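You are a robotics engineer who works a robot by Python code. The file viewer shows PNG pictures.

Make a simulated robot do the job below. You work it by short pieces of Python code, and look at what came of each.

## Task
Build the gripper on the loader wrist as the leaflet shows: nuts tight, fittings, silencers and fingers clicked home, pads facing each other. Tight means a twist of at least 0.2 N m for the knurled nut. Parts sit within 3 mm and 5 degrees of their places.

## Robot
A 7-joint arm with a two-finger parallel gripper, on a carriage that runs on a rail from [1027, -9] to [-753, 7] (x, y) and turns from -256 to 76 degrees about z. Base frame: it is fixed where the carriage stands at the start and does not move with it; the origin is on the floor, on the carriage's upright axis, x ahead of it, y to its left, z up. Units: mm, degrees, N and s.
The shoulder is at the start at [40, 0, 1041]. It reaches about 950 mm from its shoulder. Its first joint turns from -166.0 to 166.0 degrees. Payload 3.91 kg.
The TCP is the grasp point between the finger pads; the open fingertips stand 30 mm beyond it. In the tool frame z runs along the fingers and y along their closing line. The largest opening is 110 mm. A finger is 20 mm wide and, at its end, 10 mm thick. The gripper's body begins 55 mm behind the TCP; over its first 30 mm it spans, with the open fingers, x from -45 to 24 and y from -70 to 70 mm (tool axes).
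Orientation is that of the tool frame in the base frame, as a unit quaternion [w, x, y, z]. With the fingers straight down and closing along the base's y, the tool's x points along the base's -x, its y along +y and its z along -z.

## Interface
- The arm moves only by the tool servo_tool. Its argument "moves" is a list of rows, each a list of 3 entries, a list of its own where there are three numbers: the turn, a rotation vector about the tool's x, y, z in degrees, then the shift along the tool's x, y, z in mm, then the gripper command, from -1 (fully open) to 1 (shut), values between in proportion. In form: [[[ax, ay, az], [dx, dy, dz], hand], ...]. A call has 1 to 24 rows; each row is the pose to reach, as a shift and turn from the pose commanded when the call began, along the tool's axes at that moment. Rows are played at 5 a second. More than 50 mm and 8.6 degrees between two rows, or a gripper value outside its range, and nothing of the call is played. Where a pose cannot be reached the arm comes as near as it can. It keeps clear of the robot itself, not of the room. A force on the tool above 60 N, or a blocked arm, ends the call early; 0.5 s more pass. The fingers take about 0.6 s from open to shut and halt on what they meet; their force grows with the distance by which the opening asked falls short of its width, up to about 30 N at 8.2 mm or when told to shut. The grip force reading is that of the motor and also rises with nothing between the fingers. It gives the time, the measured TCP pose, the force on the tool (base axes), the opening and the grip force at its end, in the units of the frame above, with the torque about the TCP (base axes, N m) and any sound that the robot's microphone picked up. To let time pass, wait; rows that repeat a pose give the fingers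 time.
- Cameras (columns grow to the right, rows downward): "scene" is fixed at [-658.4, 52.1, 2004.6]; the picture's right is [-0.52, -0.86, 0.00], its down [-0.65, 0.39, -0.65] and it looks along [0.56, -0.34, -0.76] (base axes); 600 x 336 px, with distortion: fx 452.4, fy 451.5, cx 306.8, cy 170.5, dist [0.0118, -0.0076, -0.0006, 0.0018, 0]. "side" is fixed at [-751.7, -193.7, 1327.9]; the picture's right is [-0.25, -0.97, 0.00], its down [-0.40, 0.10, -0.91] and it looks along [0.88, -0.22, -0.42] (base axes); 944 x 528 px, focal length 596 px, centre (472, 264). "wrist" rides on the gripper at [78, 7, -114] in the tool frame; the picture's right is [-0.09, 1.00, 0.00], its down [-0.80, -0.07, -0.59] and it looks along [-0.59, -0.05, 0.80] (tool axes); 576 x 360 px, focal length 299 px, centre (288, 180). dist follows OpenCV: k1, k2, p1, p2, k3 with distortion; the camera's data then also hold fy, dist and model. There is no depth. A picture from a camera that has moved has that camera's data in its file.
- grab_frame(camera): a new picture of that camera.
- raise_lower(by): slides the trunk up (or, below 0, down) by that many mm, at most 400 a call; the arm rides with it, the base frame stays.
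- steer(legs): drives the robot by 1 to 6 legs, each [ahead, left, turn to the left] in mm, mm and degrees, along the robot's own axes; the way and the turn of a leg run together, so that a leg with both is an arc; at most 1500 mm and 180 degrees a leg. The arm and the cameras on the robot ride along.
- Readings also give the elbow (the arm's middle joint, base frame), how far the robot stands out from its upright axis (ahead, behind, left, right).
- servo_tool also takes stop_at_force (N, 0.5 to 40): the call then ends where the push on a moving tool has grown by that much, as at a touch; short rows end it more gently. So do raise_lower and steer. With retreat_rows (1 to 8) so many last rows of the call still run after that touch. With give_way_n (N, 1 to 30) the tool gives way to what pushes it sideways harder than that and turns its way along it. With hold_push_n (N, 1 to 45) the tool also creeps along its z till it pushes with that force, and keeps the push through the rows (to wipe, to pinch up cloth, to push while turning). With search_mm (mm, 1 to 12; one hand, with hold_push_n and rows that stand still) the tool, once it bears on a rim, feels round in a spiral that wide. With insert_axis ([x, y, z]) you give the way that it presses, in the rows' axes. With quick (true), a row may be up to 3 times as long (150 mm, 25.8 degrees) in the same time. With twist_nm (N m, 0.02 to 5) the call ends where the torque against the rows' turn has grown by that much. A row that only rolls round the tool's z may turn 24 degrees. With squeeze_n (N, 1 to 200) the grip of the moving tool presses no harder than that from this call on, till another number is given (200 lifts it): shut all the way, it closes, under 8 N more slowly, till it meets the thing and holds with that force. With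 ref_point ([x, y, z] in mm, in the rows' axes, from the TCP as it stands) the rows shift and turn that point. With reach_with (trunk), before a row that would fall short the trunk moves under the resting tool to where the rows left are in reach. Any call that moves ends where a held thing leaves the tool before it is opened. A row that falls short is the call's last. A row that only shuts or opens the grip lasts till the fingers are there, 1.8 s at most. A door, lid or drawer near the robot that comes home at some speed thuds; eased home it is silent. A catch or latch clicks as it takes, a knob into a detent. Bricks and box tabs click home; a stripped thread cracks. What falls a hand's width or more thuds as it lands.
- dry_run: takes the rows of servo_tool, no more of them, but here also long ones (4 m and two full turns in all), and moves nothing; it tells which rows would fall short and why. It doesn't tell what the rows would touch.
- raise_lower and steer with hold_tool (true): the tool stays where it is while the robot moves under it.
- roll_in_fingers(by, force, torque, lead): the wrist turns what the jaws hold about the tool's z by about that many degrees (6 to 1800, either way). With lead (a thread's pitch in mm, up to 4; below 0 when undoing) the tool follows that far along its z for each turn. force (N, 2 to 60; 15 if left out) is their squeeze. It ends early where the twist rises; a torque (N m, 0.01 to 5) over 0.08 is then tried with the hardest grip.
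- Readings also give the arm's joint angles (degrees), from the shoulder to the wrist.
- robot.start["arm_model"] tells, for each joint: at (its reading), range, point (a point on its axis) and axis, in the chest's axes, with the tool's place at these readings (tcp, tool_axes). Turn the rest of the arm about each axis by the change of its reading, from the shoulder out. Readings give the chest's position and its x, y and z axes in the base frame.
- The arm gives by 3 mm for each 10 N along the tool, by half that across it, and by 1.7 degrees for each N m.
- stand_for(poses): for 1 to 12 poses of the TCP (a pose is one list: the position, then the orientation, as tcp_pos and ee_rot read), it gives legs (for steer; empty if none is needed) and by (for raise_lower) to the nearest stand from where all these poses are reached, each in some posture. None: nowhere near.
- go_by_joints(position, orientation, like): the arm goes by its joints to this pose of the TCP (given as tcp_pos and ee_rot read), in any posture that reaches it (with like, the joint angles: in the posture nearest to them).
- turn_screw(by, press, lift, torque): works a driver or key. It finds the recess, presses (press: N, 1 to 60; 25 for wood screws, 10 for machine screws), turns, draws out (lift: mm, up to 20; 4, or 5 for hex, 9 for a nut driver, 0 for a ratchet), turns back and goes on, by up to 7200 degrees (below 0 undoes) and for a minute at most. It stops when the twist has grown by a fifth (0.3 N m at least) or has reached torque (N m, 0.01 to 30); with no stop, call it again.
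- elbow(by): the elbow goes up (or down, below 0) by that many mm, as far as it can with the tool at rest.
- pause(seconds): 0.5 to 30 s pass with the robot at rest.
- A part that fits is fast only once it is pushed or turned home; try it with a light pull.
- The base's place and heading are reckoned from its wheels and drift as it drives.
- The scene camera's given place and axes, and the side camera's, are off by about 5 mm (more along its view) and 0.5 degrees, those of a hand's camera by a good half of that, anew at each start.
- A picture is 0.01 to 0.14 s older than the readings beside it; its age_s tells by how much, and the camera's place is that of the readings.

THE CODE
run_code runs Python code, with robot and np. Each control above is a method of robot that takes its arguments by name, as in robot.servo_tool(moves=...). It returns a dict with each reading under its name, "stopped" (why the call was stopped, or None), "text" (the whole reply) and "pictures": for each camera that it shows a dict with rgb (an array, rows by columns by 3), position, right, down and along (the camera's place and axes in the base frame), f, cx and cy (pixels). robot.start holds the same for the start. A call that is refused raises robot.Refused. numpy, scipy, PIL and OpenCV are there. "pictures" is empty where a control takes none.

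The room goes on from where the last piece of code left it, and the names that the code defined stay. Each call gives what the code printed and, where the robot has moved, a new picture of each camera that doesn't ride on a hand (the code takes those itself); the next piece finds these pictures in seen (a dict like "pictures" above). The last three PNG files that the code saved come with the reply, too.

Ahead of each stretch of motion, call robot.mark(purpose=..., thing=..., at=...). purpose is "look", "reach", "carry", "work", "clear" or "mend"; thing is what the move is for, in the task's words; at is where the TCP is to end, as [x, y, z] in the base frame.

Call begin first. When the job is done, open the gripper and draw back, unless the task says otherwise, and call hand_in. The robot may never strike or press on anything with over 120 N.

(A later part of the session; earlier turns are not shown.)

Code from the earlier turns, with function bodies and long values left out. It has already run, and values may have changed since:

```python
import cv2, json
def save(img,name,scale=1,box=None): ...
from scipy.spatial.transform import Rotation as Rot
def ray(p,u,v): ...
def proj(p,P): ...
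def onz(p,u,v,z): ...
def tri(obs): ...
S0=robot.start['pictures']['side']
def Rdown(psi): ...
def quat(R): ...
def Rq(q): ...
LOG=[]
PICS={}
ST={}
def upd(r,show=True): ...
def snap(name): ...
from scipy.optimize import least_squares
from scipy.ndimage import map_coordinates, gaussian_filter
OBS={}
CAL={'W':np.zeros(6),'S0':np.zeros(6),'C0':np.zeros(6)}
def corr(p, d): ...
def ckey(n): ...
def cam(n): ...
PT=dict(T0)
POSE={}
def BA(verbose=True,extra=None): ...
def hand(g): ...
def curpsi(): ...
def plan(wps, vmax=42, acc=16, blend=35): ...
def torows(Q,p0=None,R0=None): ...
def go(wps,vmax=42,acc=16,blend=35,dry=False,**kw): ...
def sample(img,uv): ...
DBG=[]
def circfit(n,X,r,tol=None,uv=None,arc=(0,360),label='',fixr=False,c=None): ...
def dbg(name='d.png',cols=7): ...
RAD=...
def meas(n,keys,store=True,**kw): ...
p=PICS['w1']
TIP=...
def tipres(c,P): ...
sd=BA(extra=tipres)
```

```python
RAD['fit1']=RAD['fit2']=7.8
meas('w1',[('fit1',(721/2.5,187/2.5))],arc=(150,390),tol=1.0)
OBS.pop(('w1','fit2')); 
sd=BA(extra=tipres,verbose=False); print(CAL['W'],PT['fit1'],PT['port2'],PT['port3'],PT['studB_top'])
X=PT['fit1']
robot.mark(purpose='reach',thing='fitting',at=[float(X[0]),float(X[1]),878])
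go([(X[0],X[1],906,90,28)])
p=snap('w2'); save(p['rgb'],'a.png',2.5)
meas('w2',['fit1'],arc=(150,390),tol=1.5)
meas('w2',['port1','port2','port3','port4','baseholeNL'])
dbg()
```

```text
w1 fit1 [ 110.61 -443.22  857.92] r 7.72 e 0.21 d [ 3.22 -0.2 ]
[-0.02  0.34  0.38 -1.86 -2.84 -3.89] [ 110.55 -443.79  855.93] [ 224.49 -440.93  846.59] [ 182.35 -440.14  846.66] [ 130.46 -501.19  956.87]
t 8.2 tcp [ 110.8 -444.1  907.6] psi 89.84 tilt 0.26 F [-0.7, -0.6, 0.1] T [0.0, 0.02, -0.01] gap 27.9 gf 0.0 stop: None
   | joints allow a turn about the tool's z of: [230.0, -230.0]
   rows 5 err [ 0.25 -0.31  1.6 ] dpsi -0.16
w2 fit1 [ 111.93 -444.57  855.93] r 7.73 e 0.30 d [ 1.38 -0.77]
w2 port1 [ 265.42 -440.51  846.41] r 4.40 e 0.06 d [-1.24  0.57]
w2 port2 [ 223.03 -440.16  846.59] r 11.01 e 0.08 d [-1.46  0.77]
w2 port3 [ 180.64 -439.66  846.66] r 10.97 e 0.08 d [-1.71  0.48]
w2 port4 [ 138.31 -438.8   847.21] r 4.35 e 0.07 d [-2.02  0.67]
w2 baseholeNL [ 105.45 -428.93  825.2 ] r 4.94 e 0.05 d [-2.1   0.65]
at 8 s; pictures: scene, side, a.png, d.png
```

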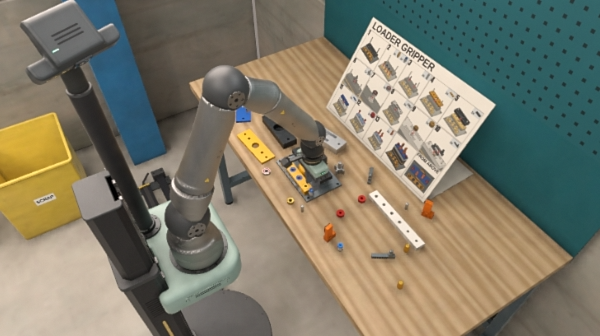

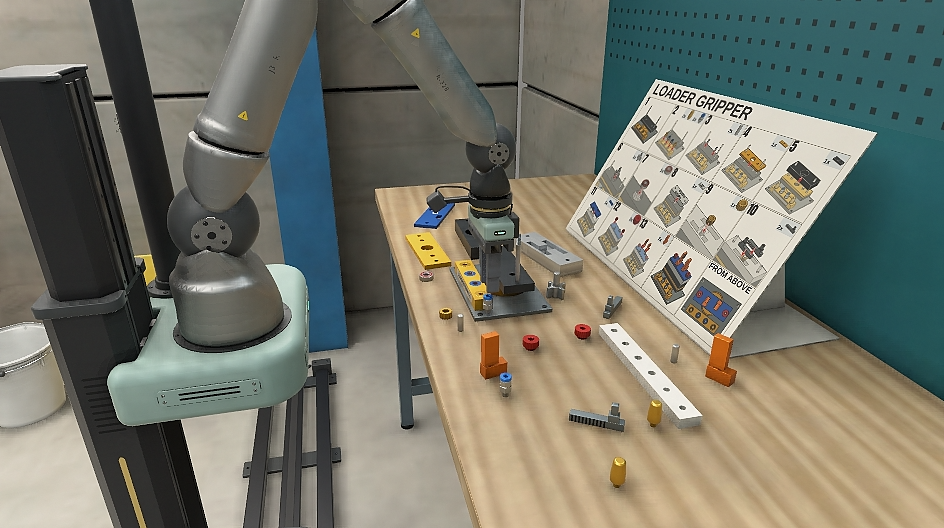

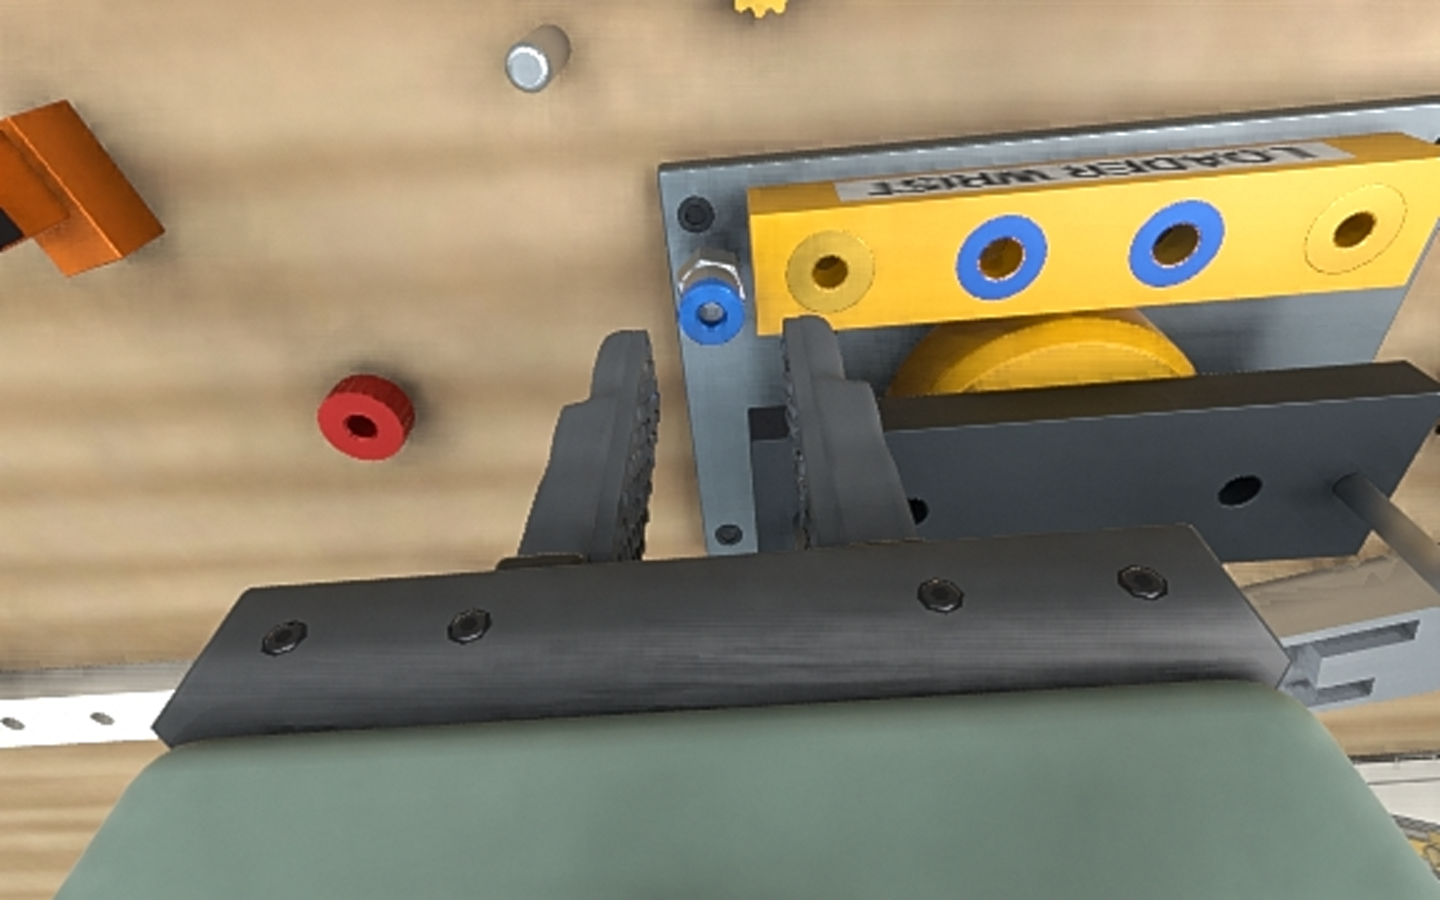

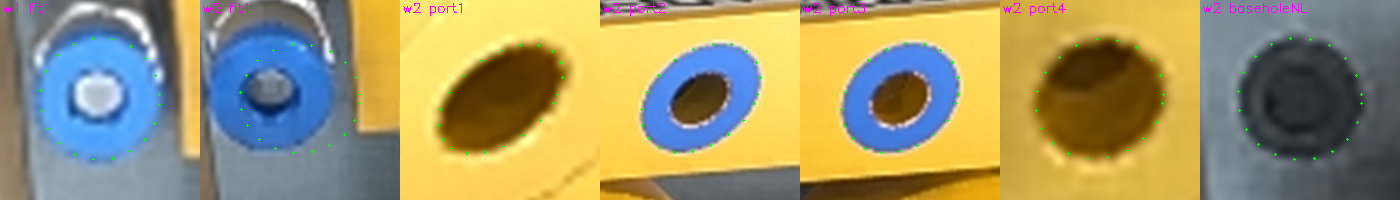

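```python
PSIG=np.array([.2]*3+[.7]*3)
def BA(verbose=True,extra=None):
    extra=tipres if extra is None else extra
    cnt={}
    for _,k in OBS: cnt[k]=cnt.get(k,0)+1
    names=sorted(k for k in cnt if cnt[k]>=2)
    pics=sorted({n for n,_ in OBS}); wp=[n for n in pics if ckey(n)=='W']
    for k in names:
        if k not in PT: PT[k]=tri([(cam(n),*OBS[(n,kk)]) for (n,kk) in OBS if kk==k])[0]
    idx={k:i for i,k in enumerate(names)}
    by={n:[k for (nn,k) in OBS if nn==n and k in idx] for n in pics}
    UV={n:np.array([OBS[(n,k)] for k in by[n]]) for n in pics}; IX={n:[idx[k] for k in by[n]] for n in pics}
    x0=np.concatenate([CAL['W'],CAL['S0'],CAL['C0']]+[POSE.get(n,np.zeros(6)) for n in wp]+[PT[k] for k in names])
    o=18+6*len(wp)
    def res(x,det=False):
        c={'W':x[:6],'S0':x[6:12],'C0':x[12:18]}; P=x[o:].reshape(-1,3); out=[]; D={}
        for n in pics:
            if not by[n]: continue
            q=corr(PICS[n],c[ckey(n)])
            if n in wp: q=posecorr(q,x[18+6*wp.index(n):24+6*wp.index(n)])
            e=proj(q,P[IX[n]])-UV[n]
            D[n]=e; out.append(e.ravel()/(0.2 if ckey(n)=='W' else 0.3))
        out.append(x[:6]/np.array([.3]*3+[2.5]*3)); out.append(x[6:12]/np.array([.7]*3+[8]*3)); out.append(x[12:18]/np.array([.7]*3+[8]*3))
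        out.append((x[18:o].reshape(-1,6)/PSIG).ravel())
        out.append(extra(c,{k:P[i] for k,i in idx.items()}))
        return D if det else np.concatenate(out)
    s=least_squares(res,x0,loss='soft_l1',f_scale=2.0,x_scale='jac',max_nfev=25)
    x=s.x; CAL['W'],CAL['S0'],CAL['C0']=x[:6].copy(),x[6:12].copy(),x[12:18].copy()
    for i,n in enumerate(wp): POSE[n]=x[18+6*i:24+6*i].copy()
    for k,i in idx.items(): PT[k]=x[o+3*i:o+3*i+3].copy()
    cov=np.linalg.inv(s.jac.T@s.jac); sd=np.sqrt(np.diag(cov))
    if verbose:
        print('W',CAL['W'],'sd',sd[:6])
        D=res(x,True)
        for n,e in D.items():
            print(n,'rms %.2f'%np.sqrt((e**2).mean()),[(k,ee.round(1).tolist()) for k,ee in zip(by[n],e) if np.hypot(*ee)>0.7], POSE.get(n,''))
    return {k:sd[o+3*i:o+3*i+3] for k,i in idx.items()}
def posecorr(p,d):
    # true tool pose = reading turned by d[:3] (deg, base axes, about the TCP) and shifted by d[3:]
    R=Rot.from_rotvec(np.radians(d[:3])).as_matrix(); q=dict(p)
    q['position']=p['tcp']+d[3:]+R@(p['position']-p['tcp'])
    for k in ('right','down','along'): q[k]=R@p[k]
    q['tcp']=p['tcp']+d[3:]; q['Rt']=R@p['Rt']; return q
def cam(n):
    q=corr(PICS[n],CAL[ckey(n)])
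    return posecorr(q,POSE[n]) if n in POSE else q
def totool(n,X):
    c=cam(n); return (np.array(X)-c['tcp'])@c['Rt']
def flat(c,P):
    out=[]
    for grp in (['port1','port2','port3','port4'],['dowelholeA','dowelholeB'],['baseholeNL','baseholeNR'],['studA_top','studB_top'],['wh1','wh6'],['nut1','nut2'],['sil1','sil2'],['dowel1','dowel2'],['yel_h1','yel_h2','yel_c'],['blk_h1','blk_h2'],['gry_h1','gry_h2'],['blu_h1','blu_h2']):
        z=np.array([P[k][2] for k in grp if k in P]); out.append((z-z.mean())/0.25)
    return np.concatenate(out)
_tip=tipres
def tipres(c,P): return np.concatenate([_tip(c,P),flat(c,P)])
POSE.clear()
meas('w2',[('fit1',(711/2.5,314/2.5))],arc=(150,390),tol=1.0)
RAD['dowel1']=3.2; RAD['nut1']=4.5; RAD['dowelholeA']=RAD['dowelholeB']=5.3; RAD['port1']=RAD['port4']=4.3; RAD['port2']=RAD['port3']=11; RAD['baseholeNL']=RAD['baseholeNR']=5
meas('w2',[('baseholeNR',(728/2.5,534/2.5)),('dowelholeA',(1239/2.5,490/2.5)),('nut1',(361/2.5,425/2.5)),('wh6',(13/2.5,722/2.5)),('dowel1',(528/2.5,68/2.5))])
sd=BA()
for k in ['fit1','fit2','port1','port2','port3','port4','dowelholeA','dowelholeB','studA_top','studB_top','dowel1','baseholeNL','nut1']: print(k,PT[k],sd[k])
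print('fit1 in tool',totool('w2',PT['fit1']))
for n in ['ov0','w1','w2']: print(n,PICS[n]['tcp'],cam(n)['tcp'],np.degrees(Rot.from_matrix(PICS[n]['Rt']@Rdown(90).T).as_rotvec()),np.degrees(Rot.from_matrix(cam(n)['Rt']@Rdown(90).T).as_rotvec()))
dbg()
save(PICS['w2']['rgb'],'a.png',10,(225,85,365,195))
```

```text
w2 fit1 [ 108.12 -443.47  855.93] r 8.18 e 0.11 d [-2.43  0.33]
w2 baseholeNR [ 104.43 -545.76  825.11] r 5.07 e 0.09 d [-1.96  0.19]
w2 dowelholeA [ 245.98 -502.94  868.36] r 5.28 e 0.11 d [-1.11  0.01]
w2 nut1 [  -3.82 -482.17  832.27] r 4.28 e 0.09 d [-2.33  0.48]
w2 wh6 [-211.64 -619.25  831.47] r 4.31 e 0.18 d [-2.77 -0.1 ]
w2 dowel1 [  74.52 -386.86  846.11] r 4.00 e 0.09 d [-2.29  1.16]
W [-0.    0.15  0.27 -1.26 -2.8  -3.9 ] sd [0.16 0.17 0.15 0.53 0.49 0.66]
C0 rms 0.16 [] 
S0 rms 0.16 [] 
ov0 rms 0.13 [] [ 0.1   0.01 -0.    0.15 -0.1  -0.26]
w1 rms 0.12 [] [-0.12 -0.04  0.05 -1.09  0.62  0.33]
w2 rms 0.06 [] [-0.05 -0.   -0.05  0.87 -0.48 -0.06]
fit1 [ 109.15 -442.98  857.73] [0.62 0.72 1.28]
fit2 [-108.55 -407.72  850.03] [0.99 0.99 1.35]
port1 [ 264.2  -440.1   848.22] [0.96 0.9  1.32]
port2 [ 222.55 -439.91  848.23] [0.82 0.82 1.31]
port3 [ 180.71 -439.34  848.28] [0.71 0.76 1.31]
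port4 [ 138.97 -438.77  848.32] [0.65 0.72 1.3 ]
dowelholeA [ 245.04 -501.68  869.88] [0.89 0.96 1.27]
dowelholeB [ 157.38 -500.79  869.83] [0.72 0.85 1.29]
studA_top [ 273.74 -502.07  956.36] [0.97 1.01 1.09]
studB_top [ 129.57 -500.76  956.83] [0.59 0.8  1.07]
dowel1 [  75.63 -387.19  847.16] [0.68 0.67 1.3 ]
baseholeNL [ 106.26 -428.89  826.75] [0.65 0.71 1.35]
nut1 [  -2.34 -481.75  833.96] [0.76 0.87 1.29]
fit1 in tool [ 1.84 -2.6  49.79]
ov0 [  74.6 -466.4 1153. ] [  74.75 -466.5  1152.74] [ 0.    0.   -0.65] [ 0.1   0.01 -0.65]
w1 [ 108.6 -445.2 1003.5] [ 107.51 -444.58 1003.83] [ 0.32 -0.    0.32] [ 0.21 -0.04  0.37]
w2 [ 110.8 -444.1  907.6] [ 111.67 -444.58  907.54] [-0.24 -0.08 -0.16] [-0.29 -0.08 -0.21]
at 8 s; pictures: d.png, a.png
```

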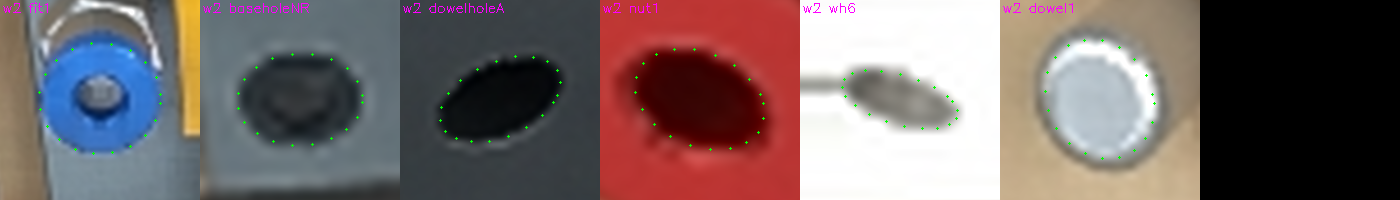

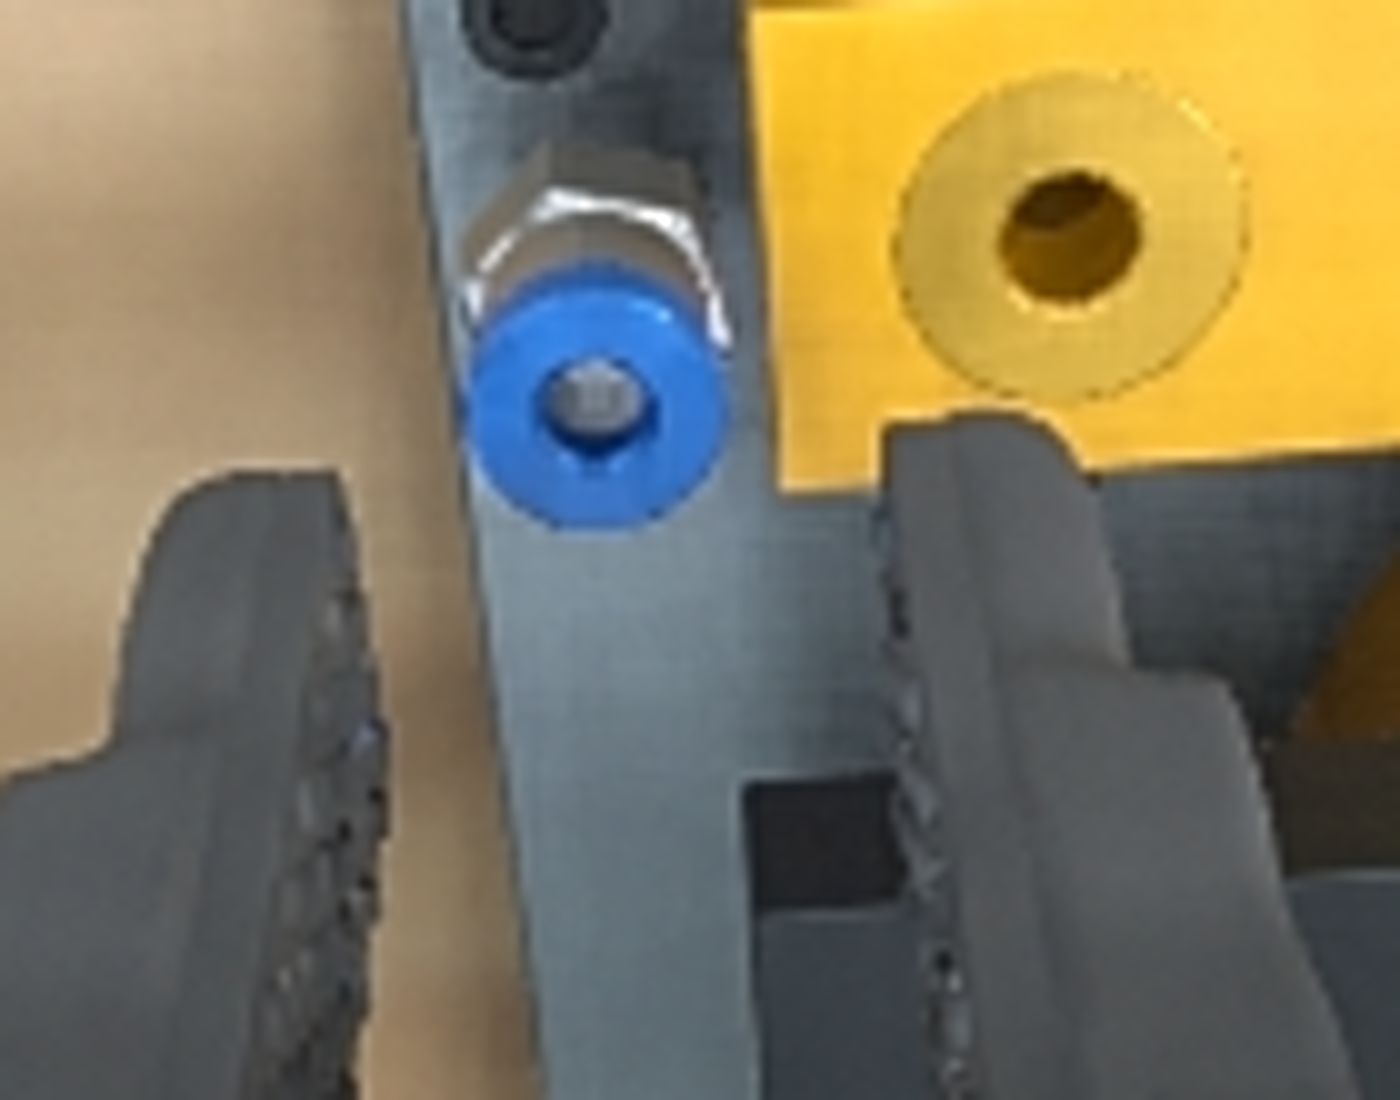

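```python
# CMD: chain of commanded poses (never re-anchored except after stops); BIAS: true minus commanded position
def chain(p,R,row): return p+R@np.array(row[1]), R@Rot.from_rotvec(np.radians(row[0])).as_matrix()
CMD={'p':np.array([110.1,-444.9,907.24]),'R':Rot.from_rotvec(np.radians([-0.32,0,-0.32])).as_matrix()@Rdown(90)}
ST['bias']=np.zeros(3); HIST=[]
def curpsi():
    R=CMD['R']; a=np.degrees(np.arctan2(R[1,0],R[0,0])); ref=ST.get('psi',90.)
    return a+360*np.round((ref-a)/360)
def here(): return CMD['p']+ST['bias']
def go(wps,vmax=42,acc=16,blend=35,dry=False,hold=0,**kw):
    keep=ST['p']; ST['p']=here(); Q=plan(wps,vmax,acc,blend); ST['p']=keep
    if hold: Q=np.vstack([Q]+[Q[-1:]]*hold)
    if dry:
        print(len(Q),'rows'); print(Q.round(1)); 
        print(robot.dry_run(moves=torows(Q[np.unique(np.linspace(0,len(Q)-1,min(24,len(Q))).round().astype(int))],here(),CMD['R']))['text']); return
    for part in np.array_split(Q,int(np.ceil(len(Q)/24))):
        rows=torows(part,here(),CMD['R'])
        r=robot.servo_tool(moves=rows,**kw); ST['g']=part[-1][4]; ST['psi']=part[-1][3]; upd(r)
        CMD['p'],CMD['R']=chain(CMD['p'],CMD['R'],rows[-1])
        if r['stopped']:
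            CMD['p']=ST['p']-ST['bias']; print('   (re-anchored on reading)'); break
    print('   rows',len(Q),'read-cmd',(ST['p']-CMD['p']).round(2),'rot',np.degrees(Rot.from_matrix(ST['R']@CMD['R'].T).as_rotvec()).round(2))
    return r
_snap=snap
def snap(name):
    p=_snap(name); p['cmd']=CMD['p'].copy(); p['cmdR']=CMD['R'].copy(); p['q']=ST['r']['joint angles']; return p
def pnp(n,keys=None,anchor=True):
    keys=keys or [k for nn,k in OBS if nn==n and k in PT]
    q=corr(PICS[n],CAL['W']); P=np.array([PT[k] for k in keys]); UV=np.array([OBS[(n,k)] for k in keys])
    s=least_squares(lambda d:np.r_[(proj(posecorr(q,d),P)-UV).ravel()/0.15,d/np.array([.12]*3+[.8]*3)],np.zeros(6),loss='soft_l1',f_scale=2.)
    POSE[n]=s.x; c=cam(n); e=proj(c,P)-UV
    print(n,'true',c['tcp'],'true-read',s.x[3:],s.x[:3],'true-cmd',c['tcp']-PICS[n]['cmd'],np.degrees(Rot.from_matrix(c['Rt']@PICS[n]['cmdR'].T).as_rotvec()),'rms %.2f'%np.sqrt((e**2).mean()),[(k,ee.round(1).tolist()) for k,ee in zip(keys,e) if np.hypot(*ee)>0.6])
    if anchor: ST['bias']=c['tcp']-PICS[n]['cmd']
    return c
ST['bias']=cam('w2')['tcp']-CMD['p']
X=PT['fit1']
go([(X[0],X[1],895,90,26),(X[0],X[1],PT['port4'][2]+31.8,90,26)],vmax=12,stop_at_force=5)
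p=snap('w3'); save(p['rgb'],'a.png',10,(225,85,365,195))
meas('w3',['port2','port3','baseholeNL','nut1','dowel1'])
pnp('w3',anchor=False)
meas('w3',['fit1'],arc=(120,240),tol=1.0,store=False,fixr=True)
print(totool('w3',PT['fit1']))
dbg()
```

```text
t 9.8 tcp [ 107.9 -442.7  880.2] psi 89.92 tilt 0.36 F [-0.2, -0.1, 0.0] T [0.02, 0.0, 0.02] gap 27.0 gf 0.1 stop: None
   | joints allow a turn about the tool's z of: [230.0, -230.0]
   rows 4 read-cmd [0.32 0.61 0.37] rot [ 0.16 -0.32 -0.08]
w3 port2 [ 222.48 -438.67  848.23] r 10.89 e 0.06 d [-0.07  1.24]
w3 port3 [ 180.71 -438.32  848.28] r 10.87 e 0.05 d [0.   1.02]
w3 baseholeNL [ 106.25 -427.98  826.75] r 4.97 e 0.05 d [-0.01  0.91]
w3 nut1 [  -2.34 -481.05  833.96] r 4.32 e 0.16 d [-0.   0.7]
w3 dowel1 [  75.5  -386.3   847.16] r 4.03 e 0.09 d [-0.13  0.89]
w3 true [ 107.88 -443.64  880.17] true-read [-0.02 -0.94 -0.03] [-0.01 -0.03 -0.1 ] true-cmd [ 0.3  -0.34  0.34] [ 0.15 -0.36 -0.18] rms 0.06 []
w3 fit1 [ 108.77 -443.05  857.73] r 7.80 e 0.07 d [-0.38 -0.07]
[ 0.6   1.13 22.45]
at 10 s; pictures: scene, side, a.png, d.png
```

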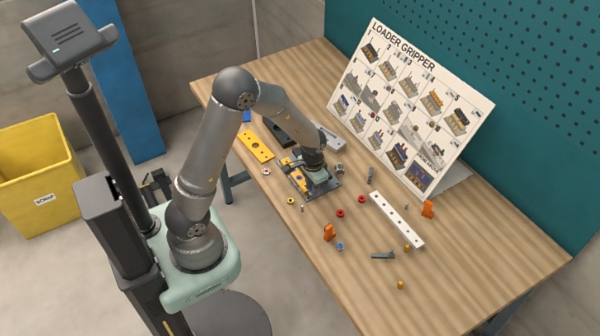

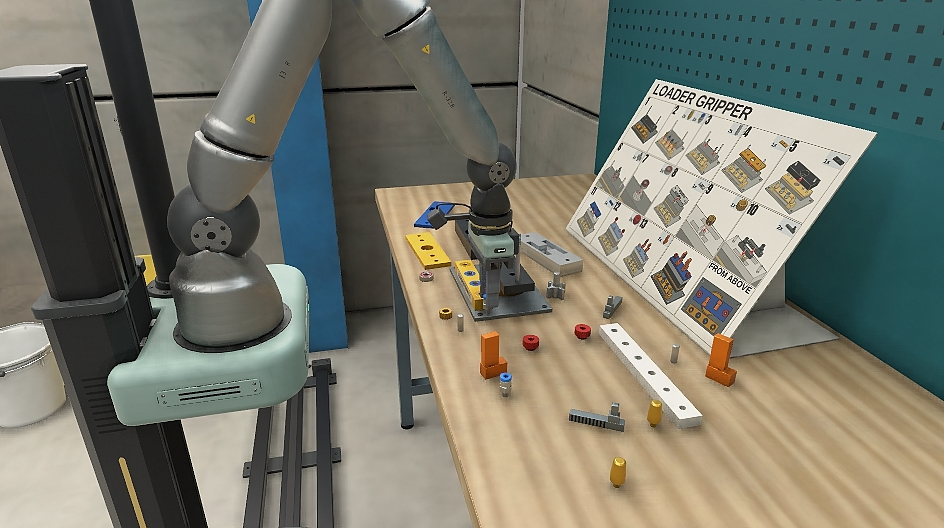

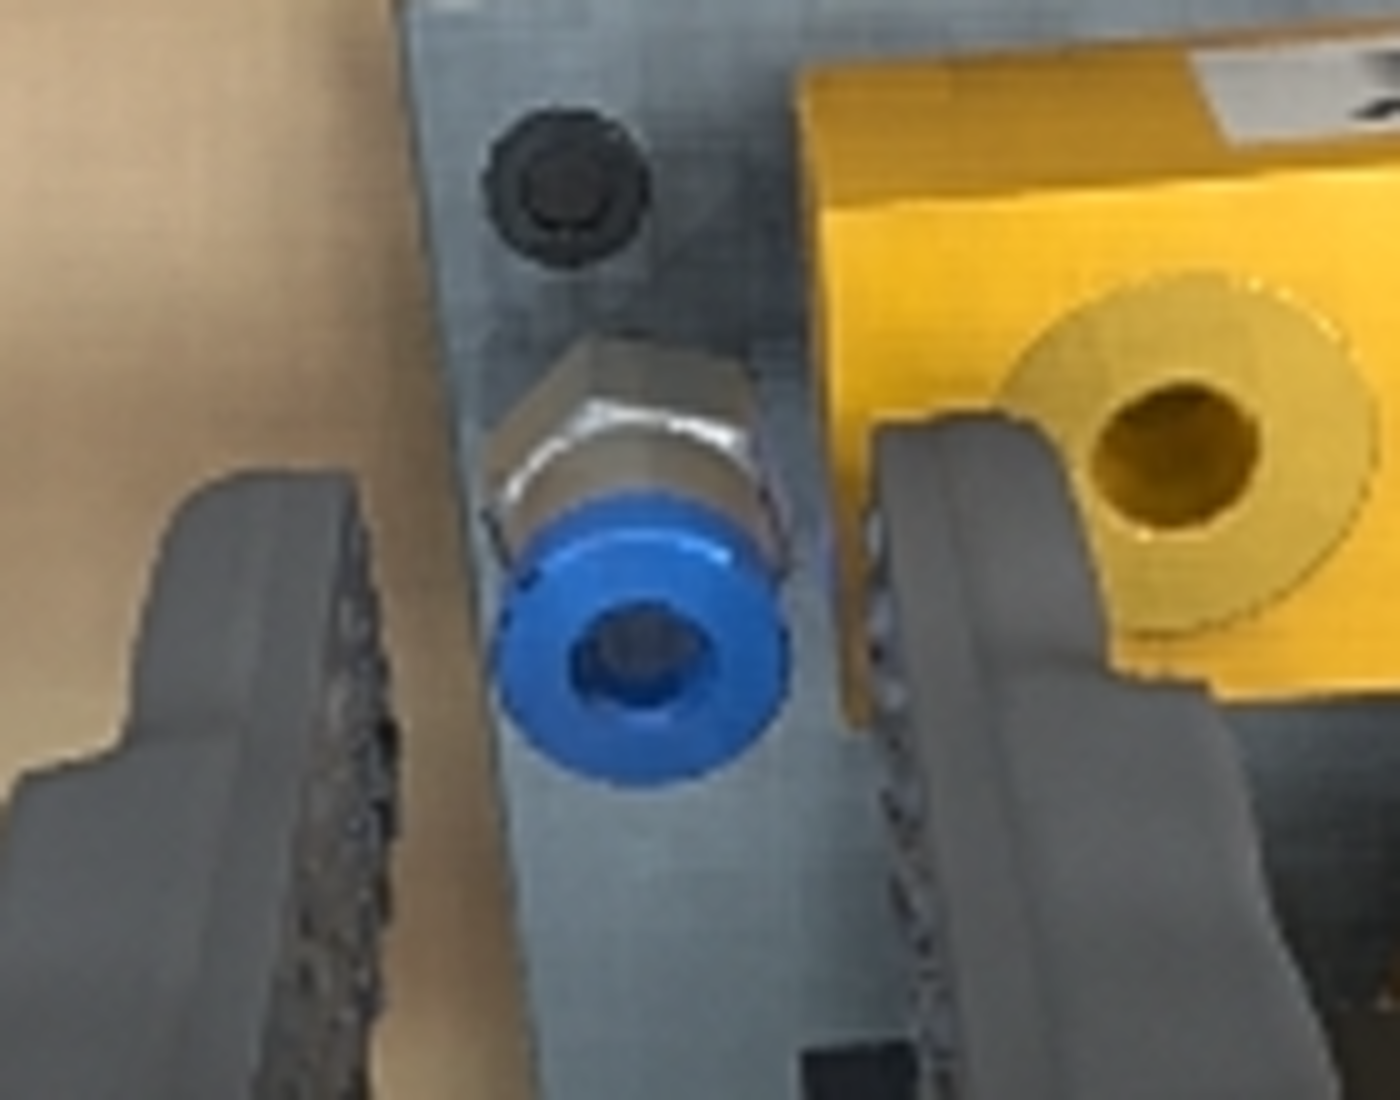

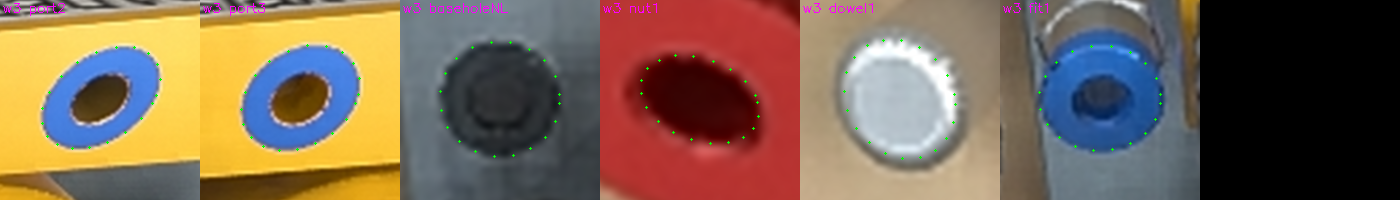

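```python
def grip(g,n=1,**kw):
    r=robot.servo_tool(moves=[[[0,0,0],[0,0,0],hand(g)]]*n,**kw); ST['g']=g; return upd(r)
ST['bias']=np.array([0.3,-0.2,0.3])
grip(0,squeeze_n=30)
p=snap('w4'); save(p['rgb'],'a.png',10,(225,85,365,195))
```

```text
t 10.8 tcp [ 107.9 -442.4  880.5] psi 89.84 tilt 0.36 F [-0.2, -0.4, 0.4] T [-0.02, 0.03, 0.0] gap 14.4 gf 30.3 stop: None
   | mean force: [-0.15, 0.01, 0.18]
   | joints allow a turn about the tool's z of: [230.0, -230.0]
at 11 s; pictures: scene, side, a.png
```

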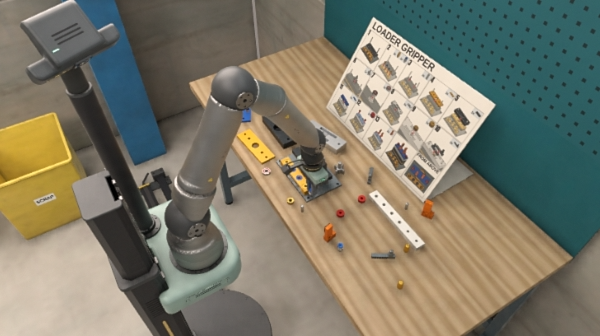

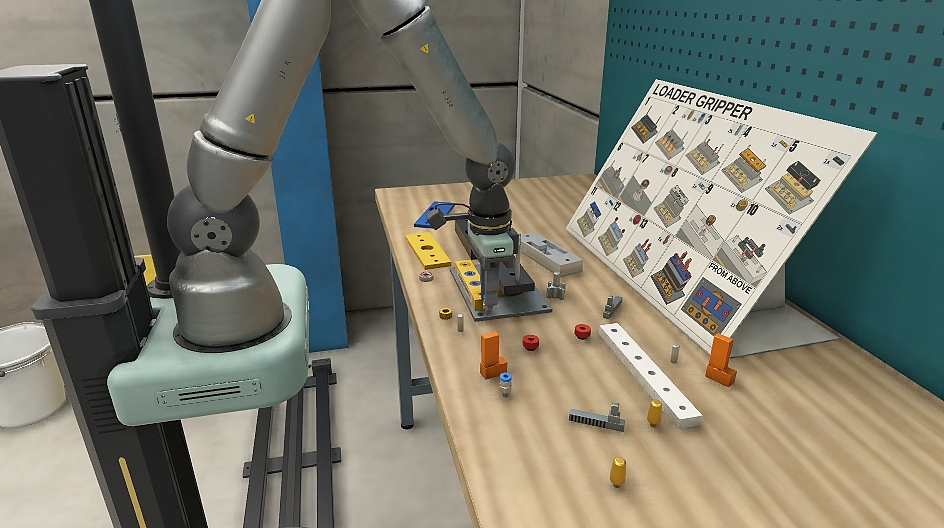

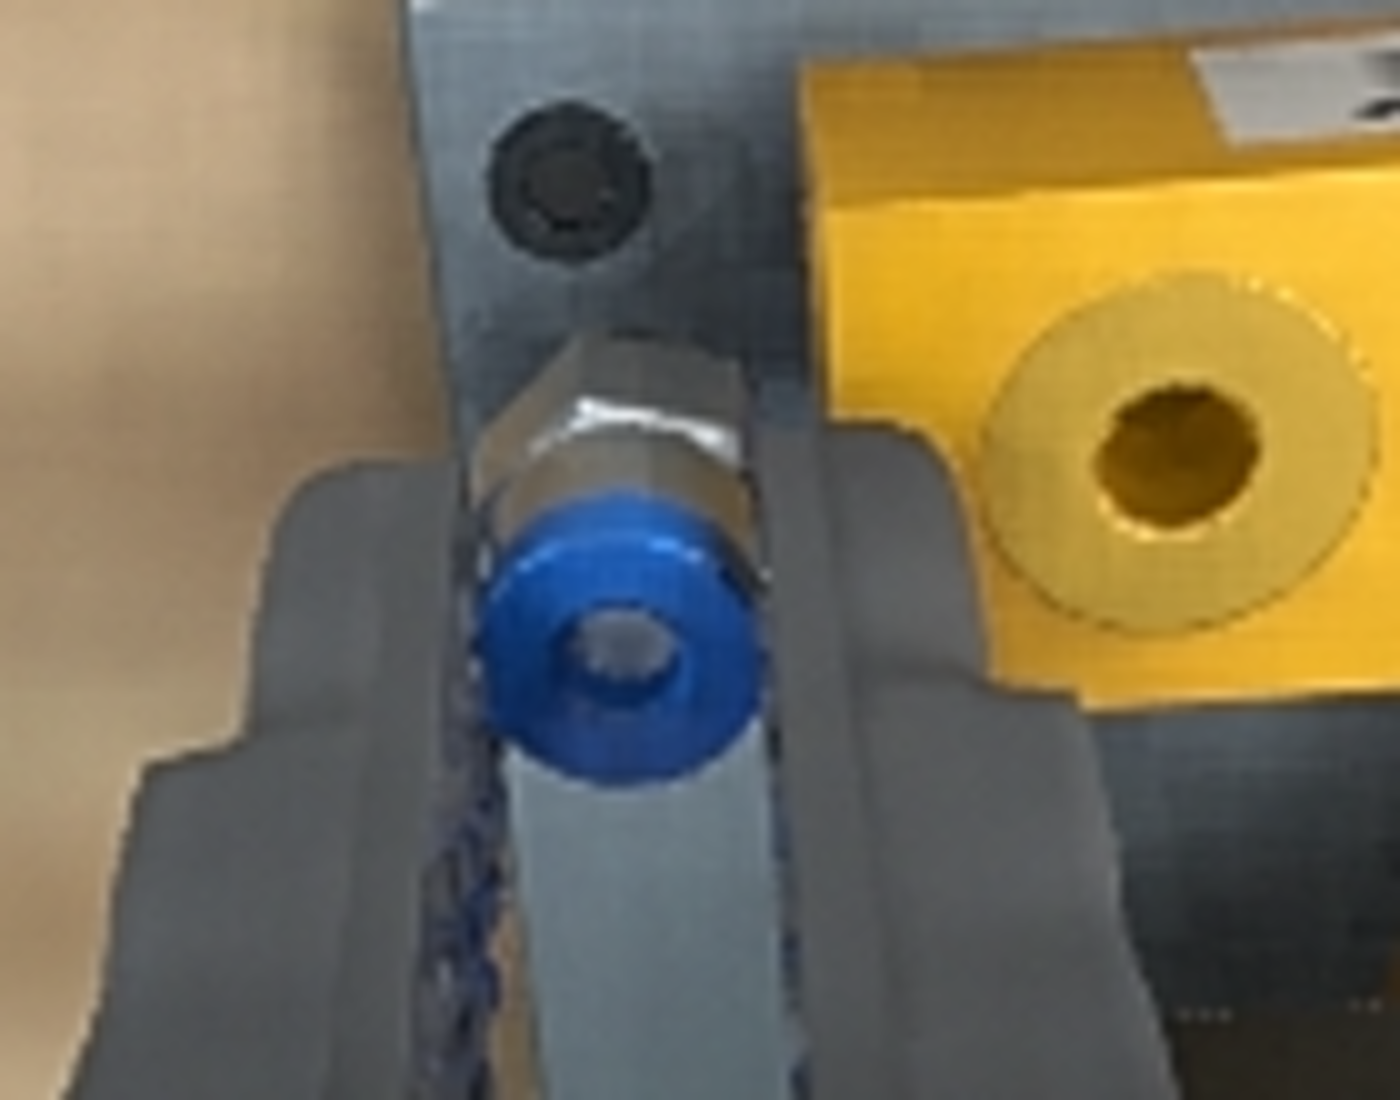

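```python
X=PT['port3']
robot.mark(purpose='carry',thing='fitting',at=[float(X[0]),float(X[1]-0.6),894])
h=here()
go([(h[0]-1,h[1],920,90,0),(X[0],X[1]-0.6,920,90,0),(X[0],X[1]-0.6,X[2]+53.5+4,90,0,10)],vmax=30,blend=12)
p=snap('w5'); save(p['rgb'],'a.png',2.5); save(p['rgb'],'b.png',10,(225,85,365,195))
meas('w5',['port1','port2','port4','baseholeNL','nut1','dowel1'])
pnp('w5',anchor=False)
print(totool('w5',PT['port3']))
dbg()
```

```text
t 12.5 tcp [ 182.1 -441.5  905.6] psi 89.84 tilt 0.36 F [-0.6, 0.3, -0.8] T [-0.03, 0.01, -0.01] gap 14.4 gf 30.3 stop: None
   | joints allow a turn about the tool's z of: [220.0, -240.0]
   rows 7 read-cmd [ 1.69 -1.76  0.12] rot [-0.32 -0.16 -0.16]
w5 port1 [ 263.87 -439.25  848.22] r 4.33 e 0.07 d [-0.34  0.86]
w5 port2 [ 222.17 -439.03  848.23] r 10.83 e 0.06 d [-0.38  0.88]
w5 port4 [ 138.82 -437.99  848.32] r 4.36 e 0.06 d [-0.14  0.78]
w5 baseholeNL [ 105.94 -428.2   826.75] r 4.94 e 0.09 d [-0.32  0.68]
w5 nut1 [  -2.62 -481.11  833.96] r 4.19 e 0.11 d [-0.29  0.64]
w5 dowel1 [  75.2  -386.51  847.16] r 3.86 e 0.11 d [-0.42  0.69]
w5 true [ 182.34 -442.2   905.68] true-read [ 0.24 -0.7   0.08] [-0.06 -0.05 -0.04] true-cmd [ 1.93 -2.46  0.2 ] [-0.39 -0.21 -0.2 ] rms 0.08 []
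[ 3.24 -1.85 57.37]
at 13 s; pictures: scene, side, a.png, b.png, d.png
```

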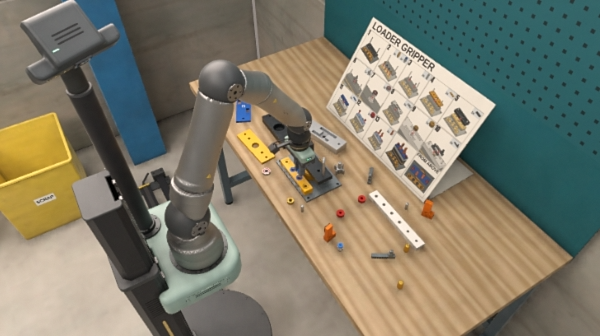

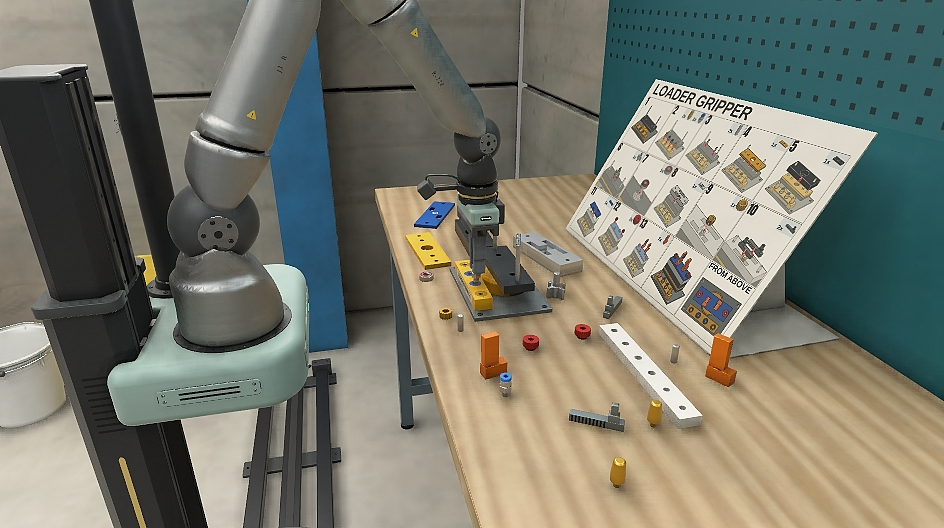

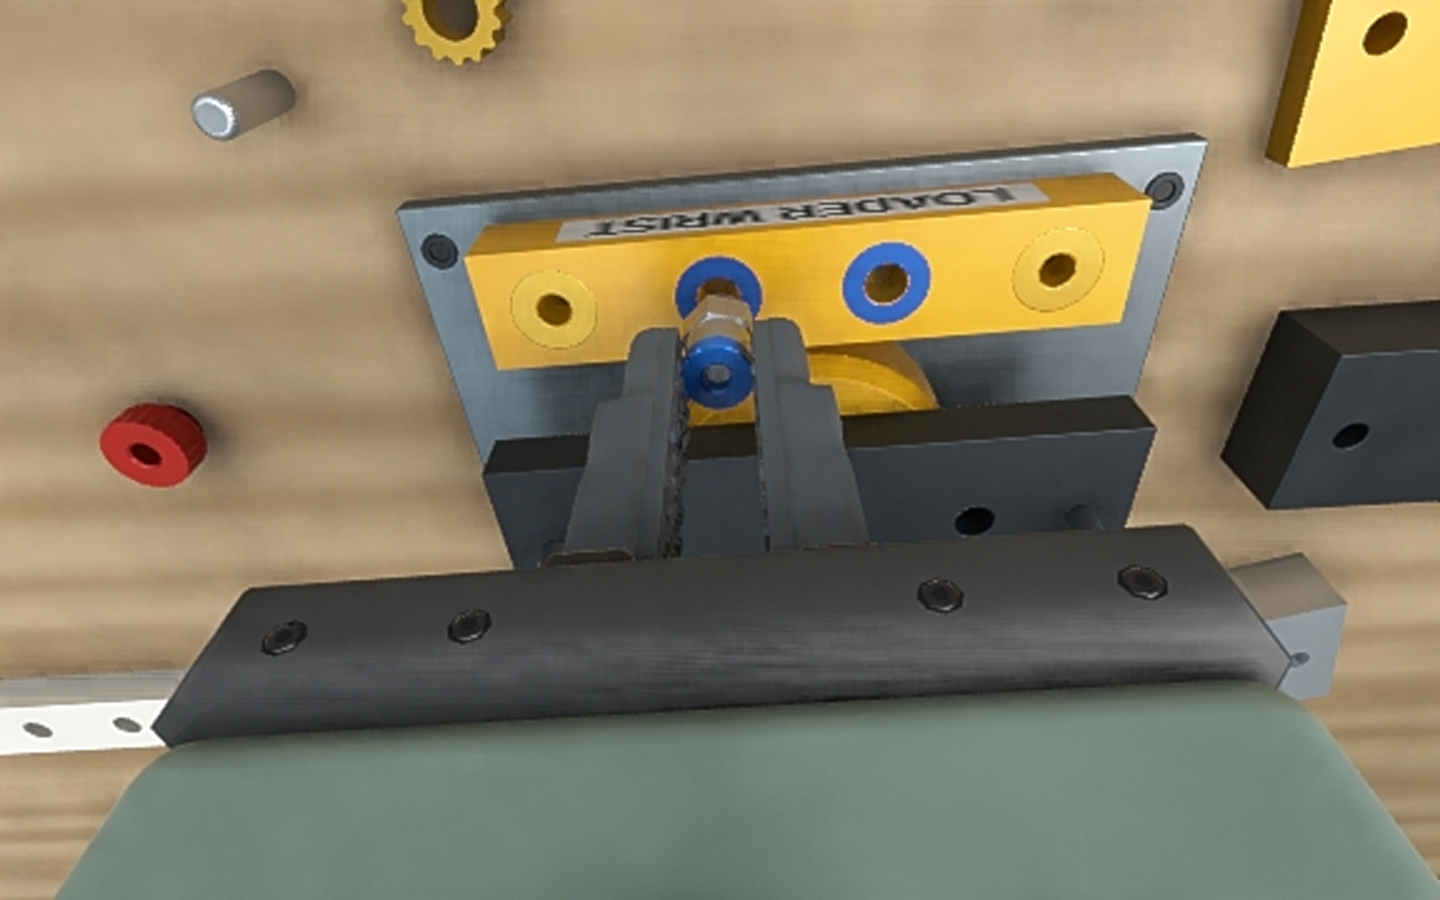

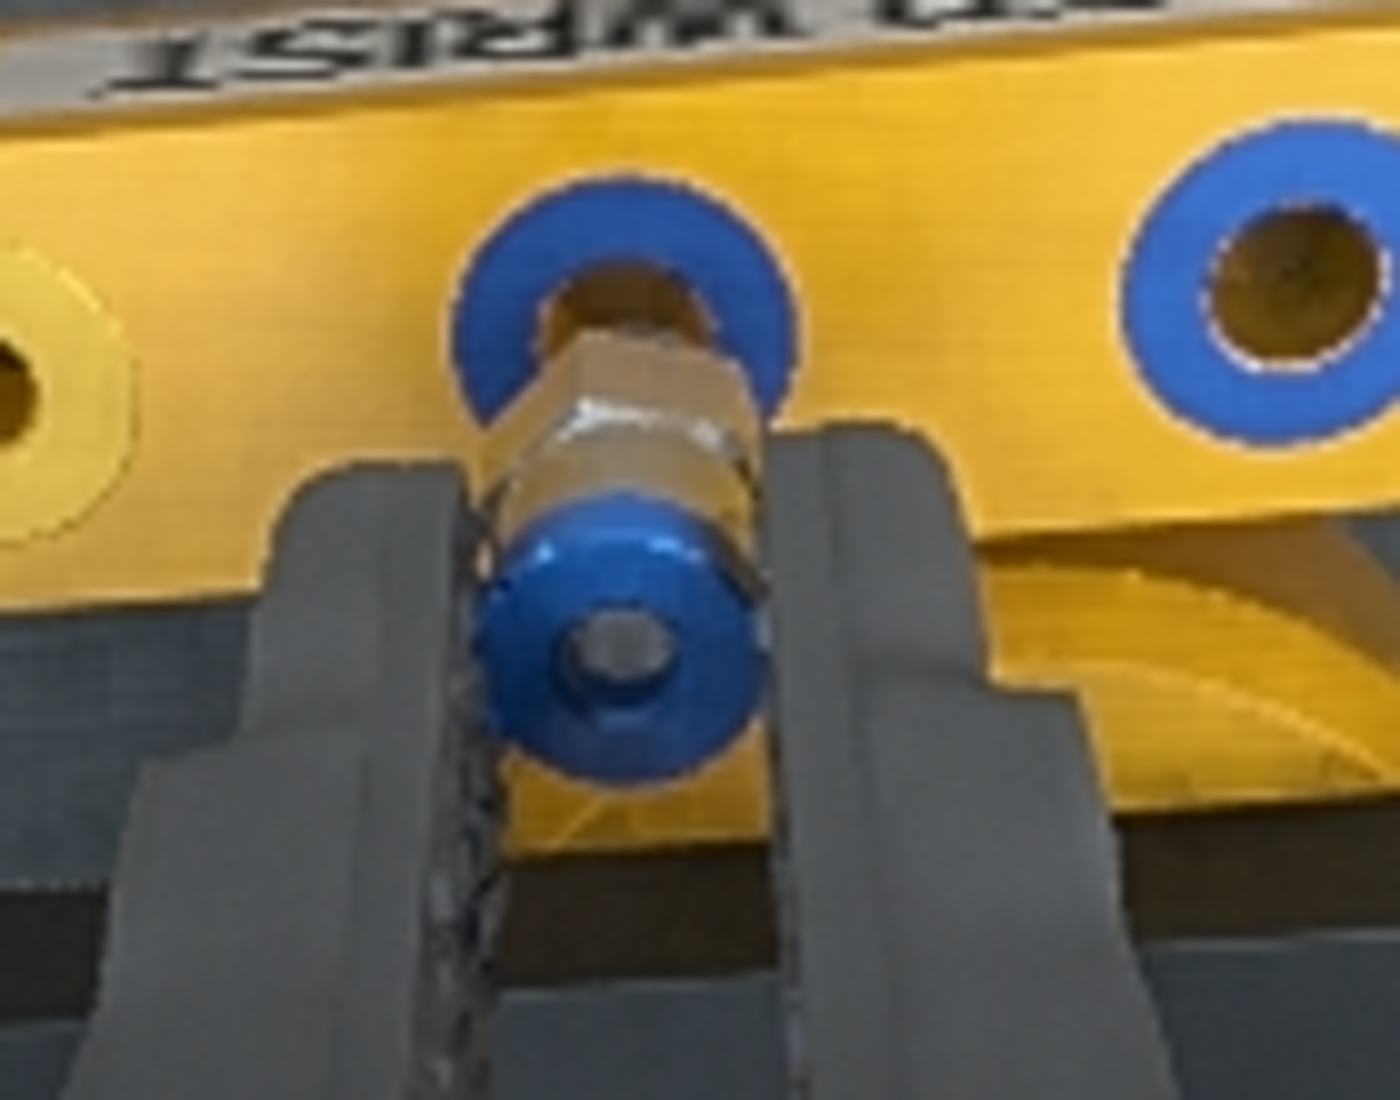

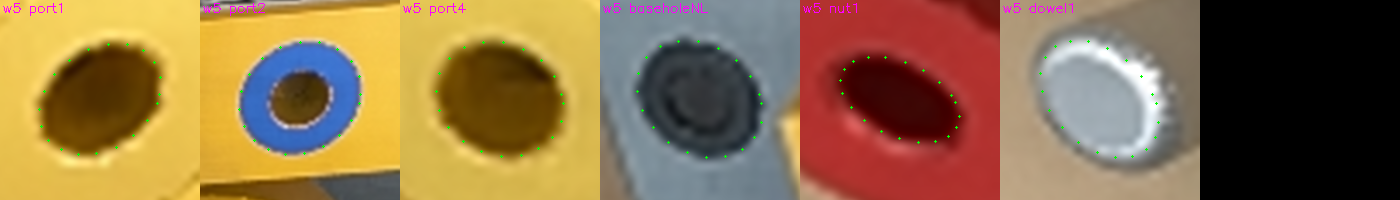

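```python
p=PICS['ov0']; A0=np.stack([p['right'],p['down'],p['along']],1)
for n in ['ov0','w1','w2','w3','w4','w5']:
    p=PICS[n]; A=np.stack([p['right'],p['down'],p['along']],1)
    print(n,p['Rt'].T@(p['position']-p['tcp']),np.degrees(Rot.from_matrix(p['Rt'].T@A).as_rotvec()),p['age_s'])
AM=robot.start['arm_model']
def FK(q,r):
    R=np.eye(3); t=np.zeros(3)
    for i in range(7):
        Ri=Rot.from_rotvec(np.array(AM['axis'][i])*np.radians(q[i]-AM['at'][i])).as_matrix(); pi=np.array(AM['point'][i])
        t=t+R@(pi-Ri@pi); R=R@Ri
    C=np.array(r['chest axes']).T
    return np.array(r['chest position'])+C@(R@np.array(AM['tcp'])+t)
for r in LOG: print(r['clock'],r['joint angles'],r['chest position'],r['robot x, y, heading'],np.array(r['tcp_pos'])-FK(r['joint angles'],r))
sd=BA()
for k in ['port1','port2','port3','port4','dowelholeA','dowelholeB','studA_top','studB_top','dowel1','baseholeNL','nut1']: print(k,PT[k],sd[k])
print(totool('w5',PT['port3']))
```

```text
ov0 [  78.59    7.61 -113.8 ] [-27.65 -30.14  91.47] 0.033
w1 [  77.19    8.74 -112.56] [-27.55 -30.33  91.58] 0.039
w2 [  78.34    6.74 -113.82] [-27.62 -30.13  91.43] 0.047
w3 [  78.33    7.93 -113.94] [-27.61 -30.13  91.42] 0.028
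w4 [  76.99    8.4  -112.71] [-27.54 -30.19  91.4 ] 0.033
w5 [  78.87    5.9  -114.53] [-27.53 -30.14  91.39] 0.035
4.8 [-1.1, 4.6, -1.7, 100.7, 0.2, 74.7, -0.7] [83.9, -1.0, 1040.6] [82.7, 0.8, -90.7] [-0.45 -0.13  0.16]
6.5 [-3.8, 10.3, 0.5, 119.3, -0.2, 50.7, 3.5] [83.9, -1.0, 1040.7] [82.7, 0.8, -90.6] [-0.41  0.53  1.02]
8.2 [-4.1, 19.9, 0.5, 124.9, -0.2, 34.9, 4.2] [84.0, -0.9, 1040.6] [82.7, 0.8, -90.6] [-0.68  0.19 -0.06]
9.8 [-3.5, 23.4, 0.7, 125.6, 0.1, 31.1, 3.4] [84.0, -1.1, 1040.6] [82.7, 0.8, -90.6] [-1.46  0.62  0.02]
10.8 [-3.9, 23.2, 0.4, 126.0, -0.2, 30.5, 3.9] [83.9, -0.9, 1040.6] [82.7, 0.8, -90.6] [-1.31 -0.01  0.4 ]
12.5 [-12.6, 20.9, 2.0, 123.6, -1.2, 35.3, 15.0] [84.0, -1.0, 1040.7] [82.7, 0.8, -90.6] [ 0.76 -0.84 -0.51]
W [ 0.01  0.16  0.26 -1.28 -2.76 -3.89] sd [0.14 0.15 0.15 0.49 0.46 0.66]
C0 rms 0.16 [] 
S0 rms 0.16 [] 
ov0 rms 0.13 [] [ 0.12  0.03  0.03  0.16  0.05 -0.28]
w1 rms 0.12 [] [-0.09 -0.02  0.08 -1.13  0.92  0.32]
w2 rms 0.06 [] [-0.03  0.02 -0.01  0.8  -0.09 -0.07]
w3 rms 0.03 [] [-0.02 -0.02 -0.07 -0.13 -0.52 -0.05]
w5 rms 0.03 [] [-0.04 -0.03 -0.01  0.18 -0.23  0.08]
port1 [ 264.17 -439.61  848.08] [0.67 0.74 1.03]
port2 [ 222.45 -439.39  848.13] [0.55 0.66 1.01]
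port3 [ 180.63 -438.92  848.18] [0.48 0.61 1.02]
port4 [ 138.91 -438.39  848.15] [0.44 0.58 1.  ]
dowelholeA [ 245.01 -501.19  869.78] [0.64 0.8  1.01]
dowelholeB [ 157.34 -500.38  869.73] [0.54 0.71 1.03]
studA_top [ 273.72 -501.6   956.27] [0.74 0.87 0.92]
studB_top [ 129.56 -500.43  956.75] [0.45 0.7  0.9 ]
dowel1 [  75.47 -386.78  847.26] [0.51 0.55 1.  ]
baseholeNL [ 106.15 -428.48  826.75] [0.45 0.58 1.03]
nut1 [  -2.4  -481.41  833.98] [0.6  0.75 1.02]
[ 3.18 -1.84 57.48]
at 13 s; pictures: none, as the robot has not moved
```

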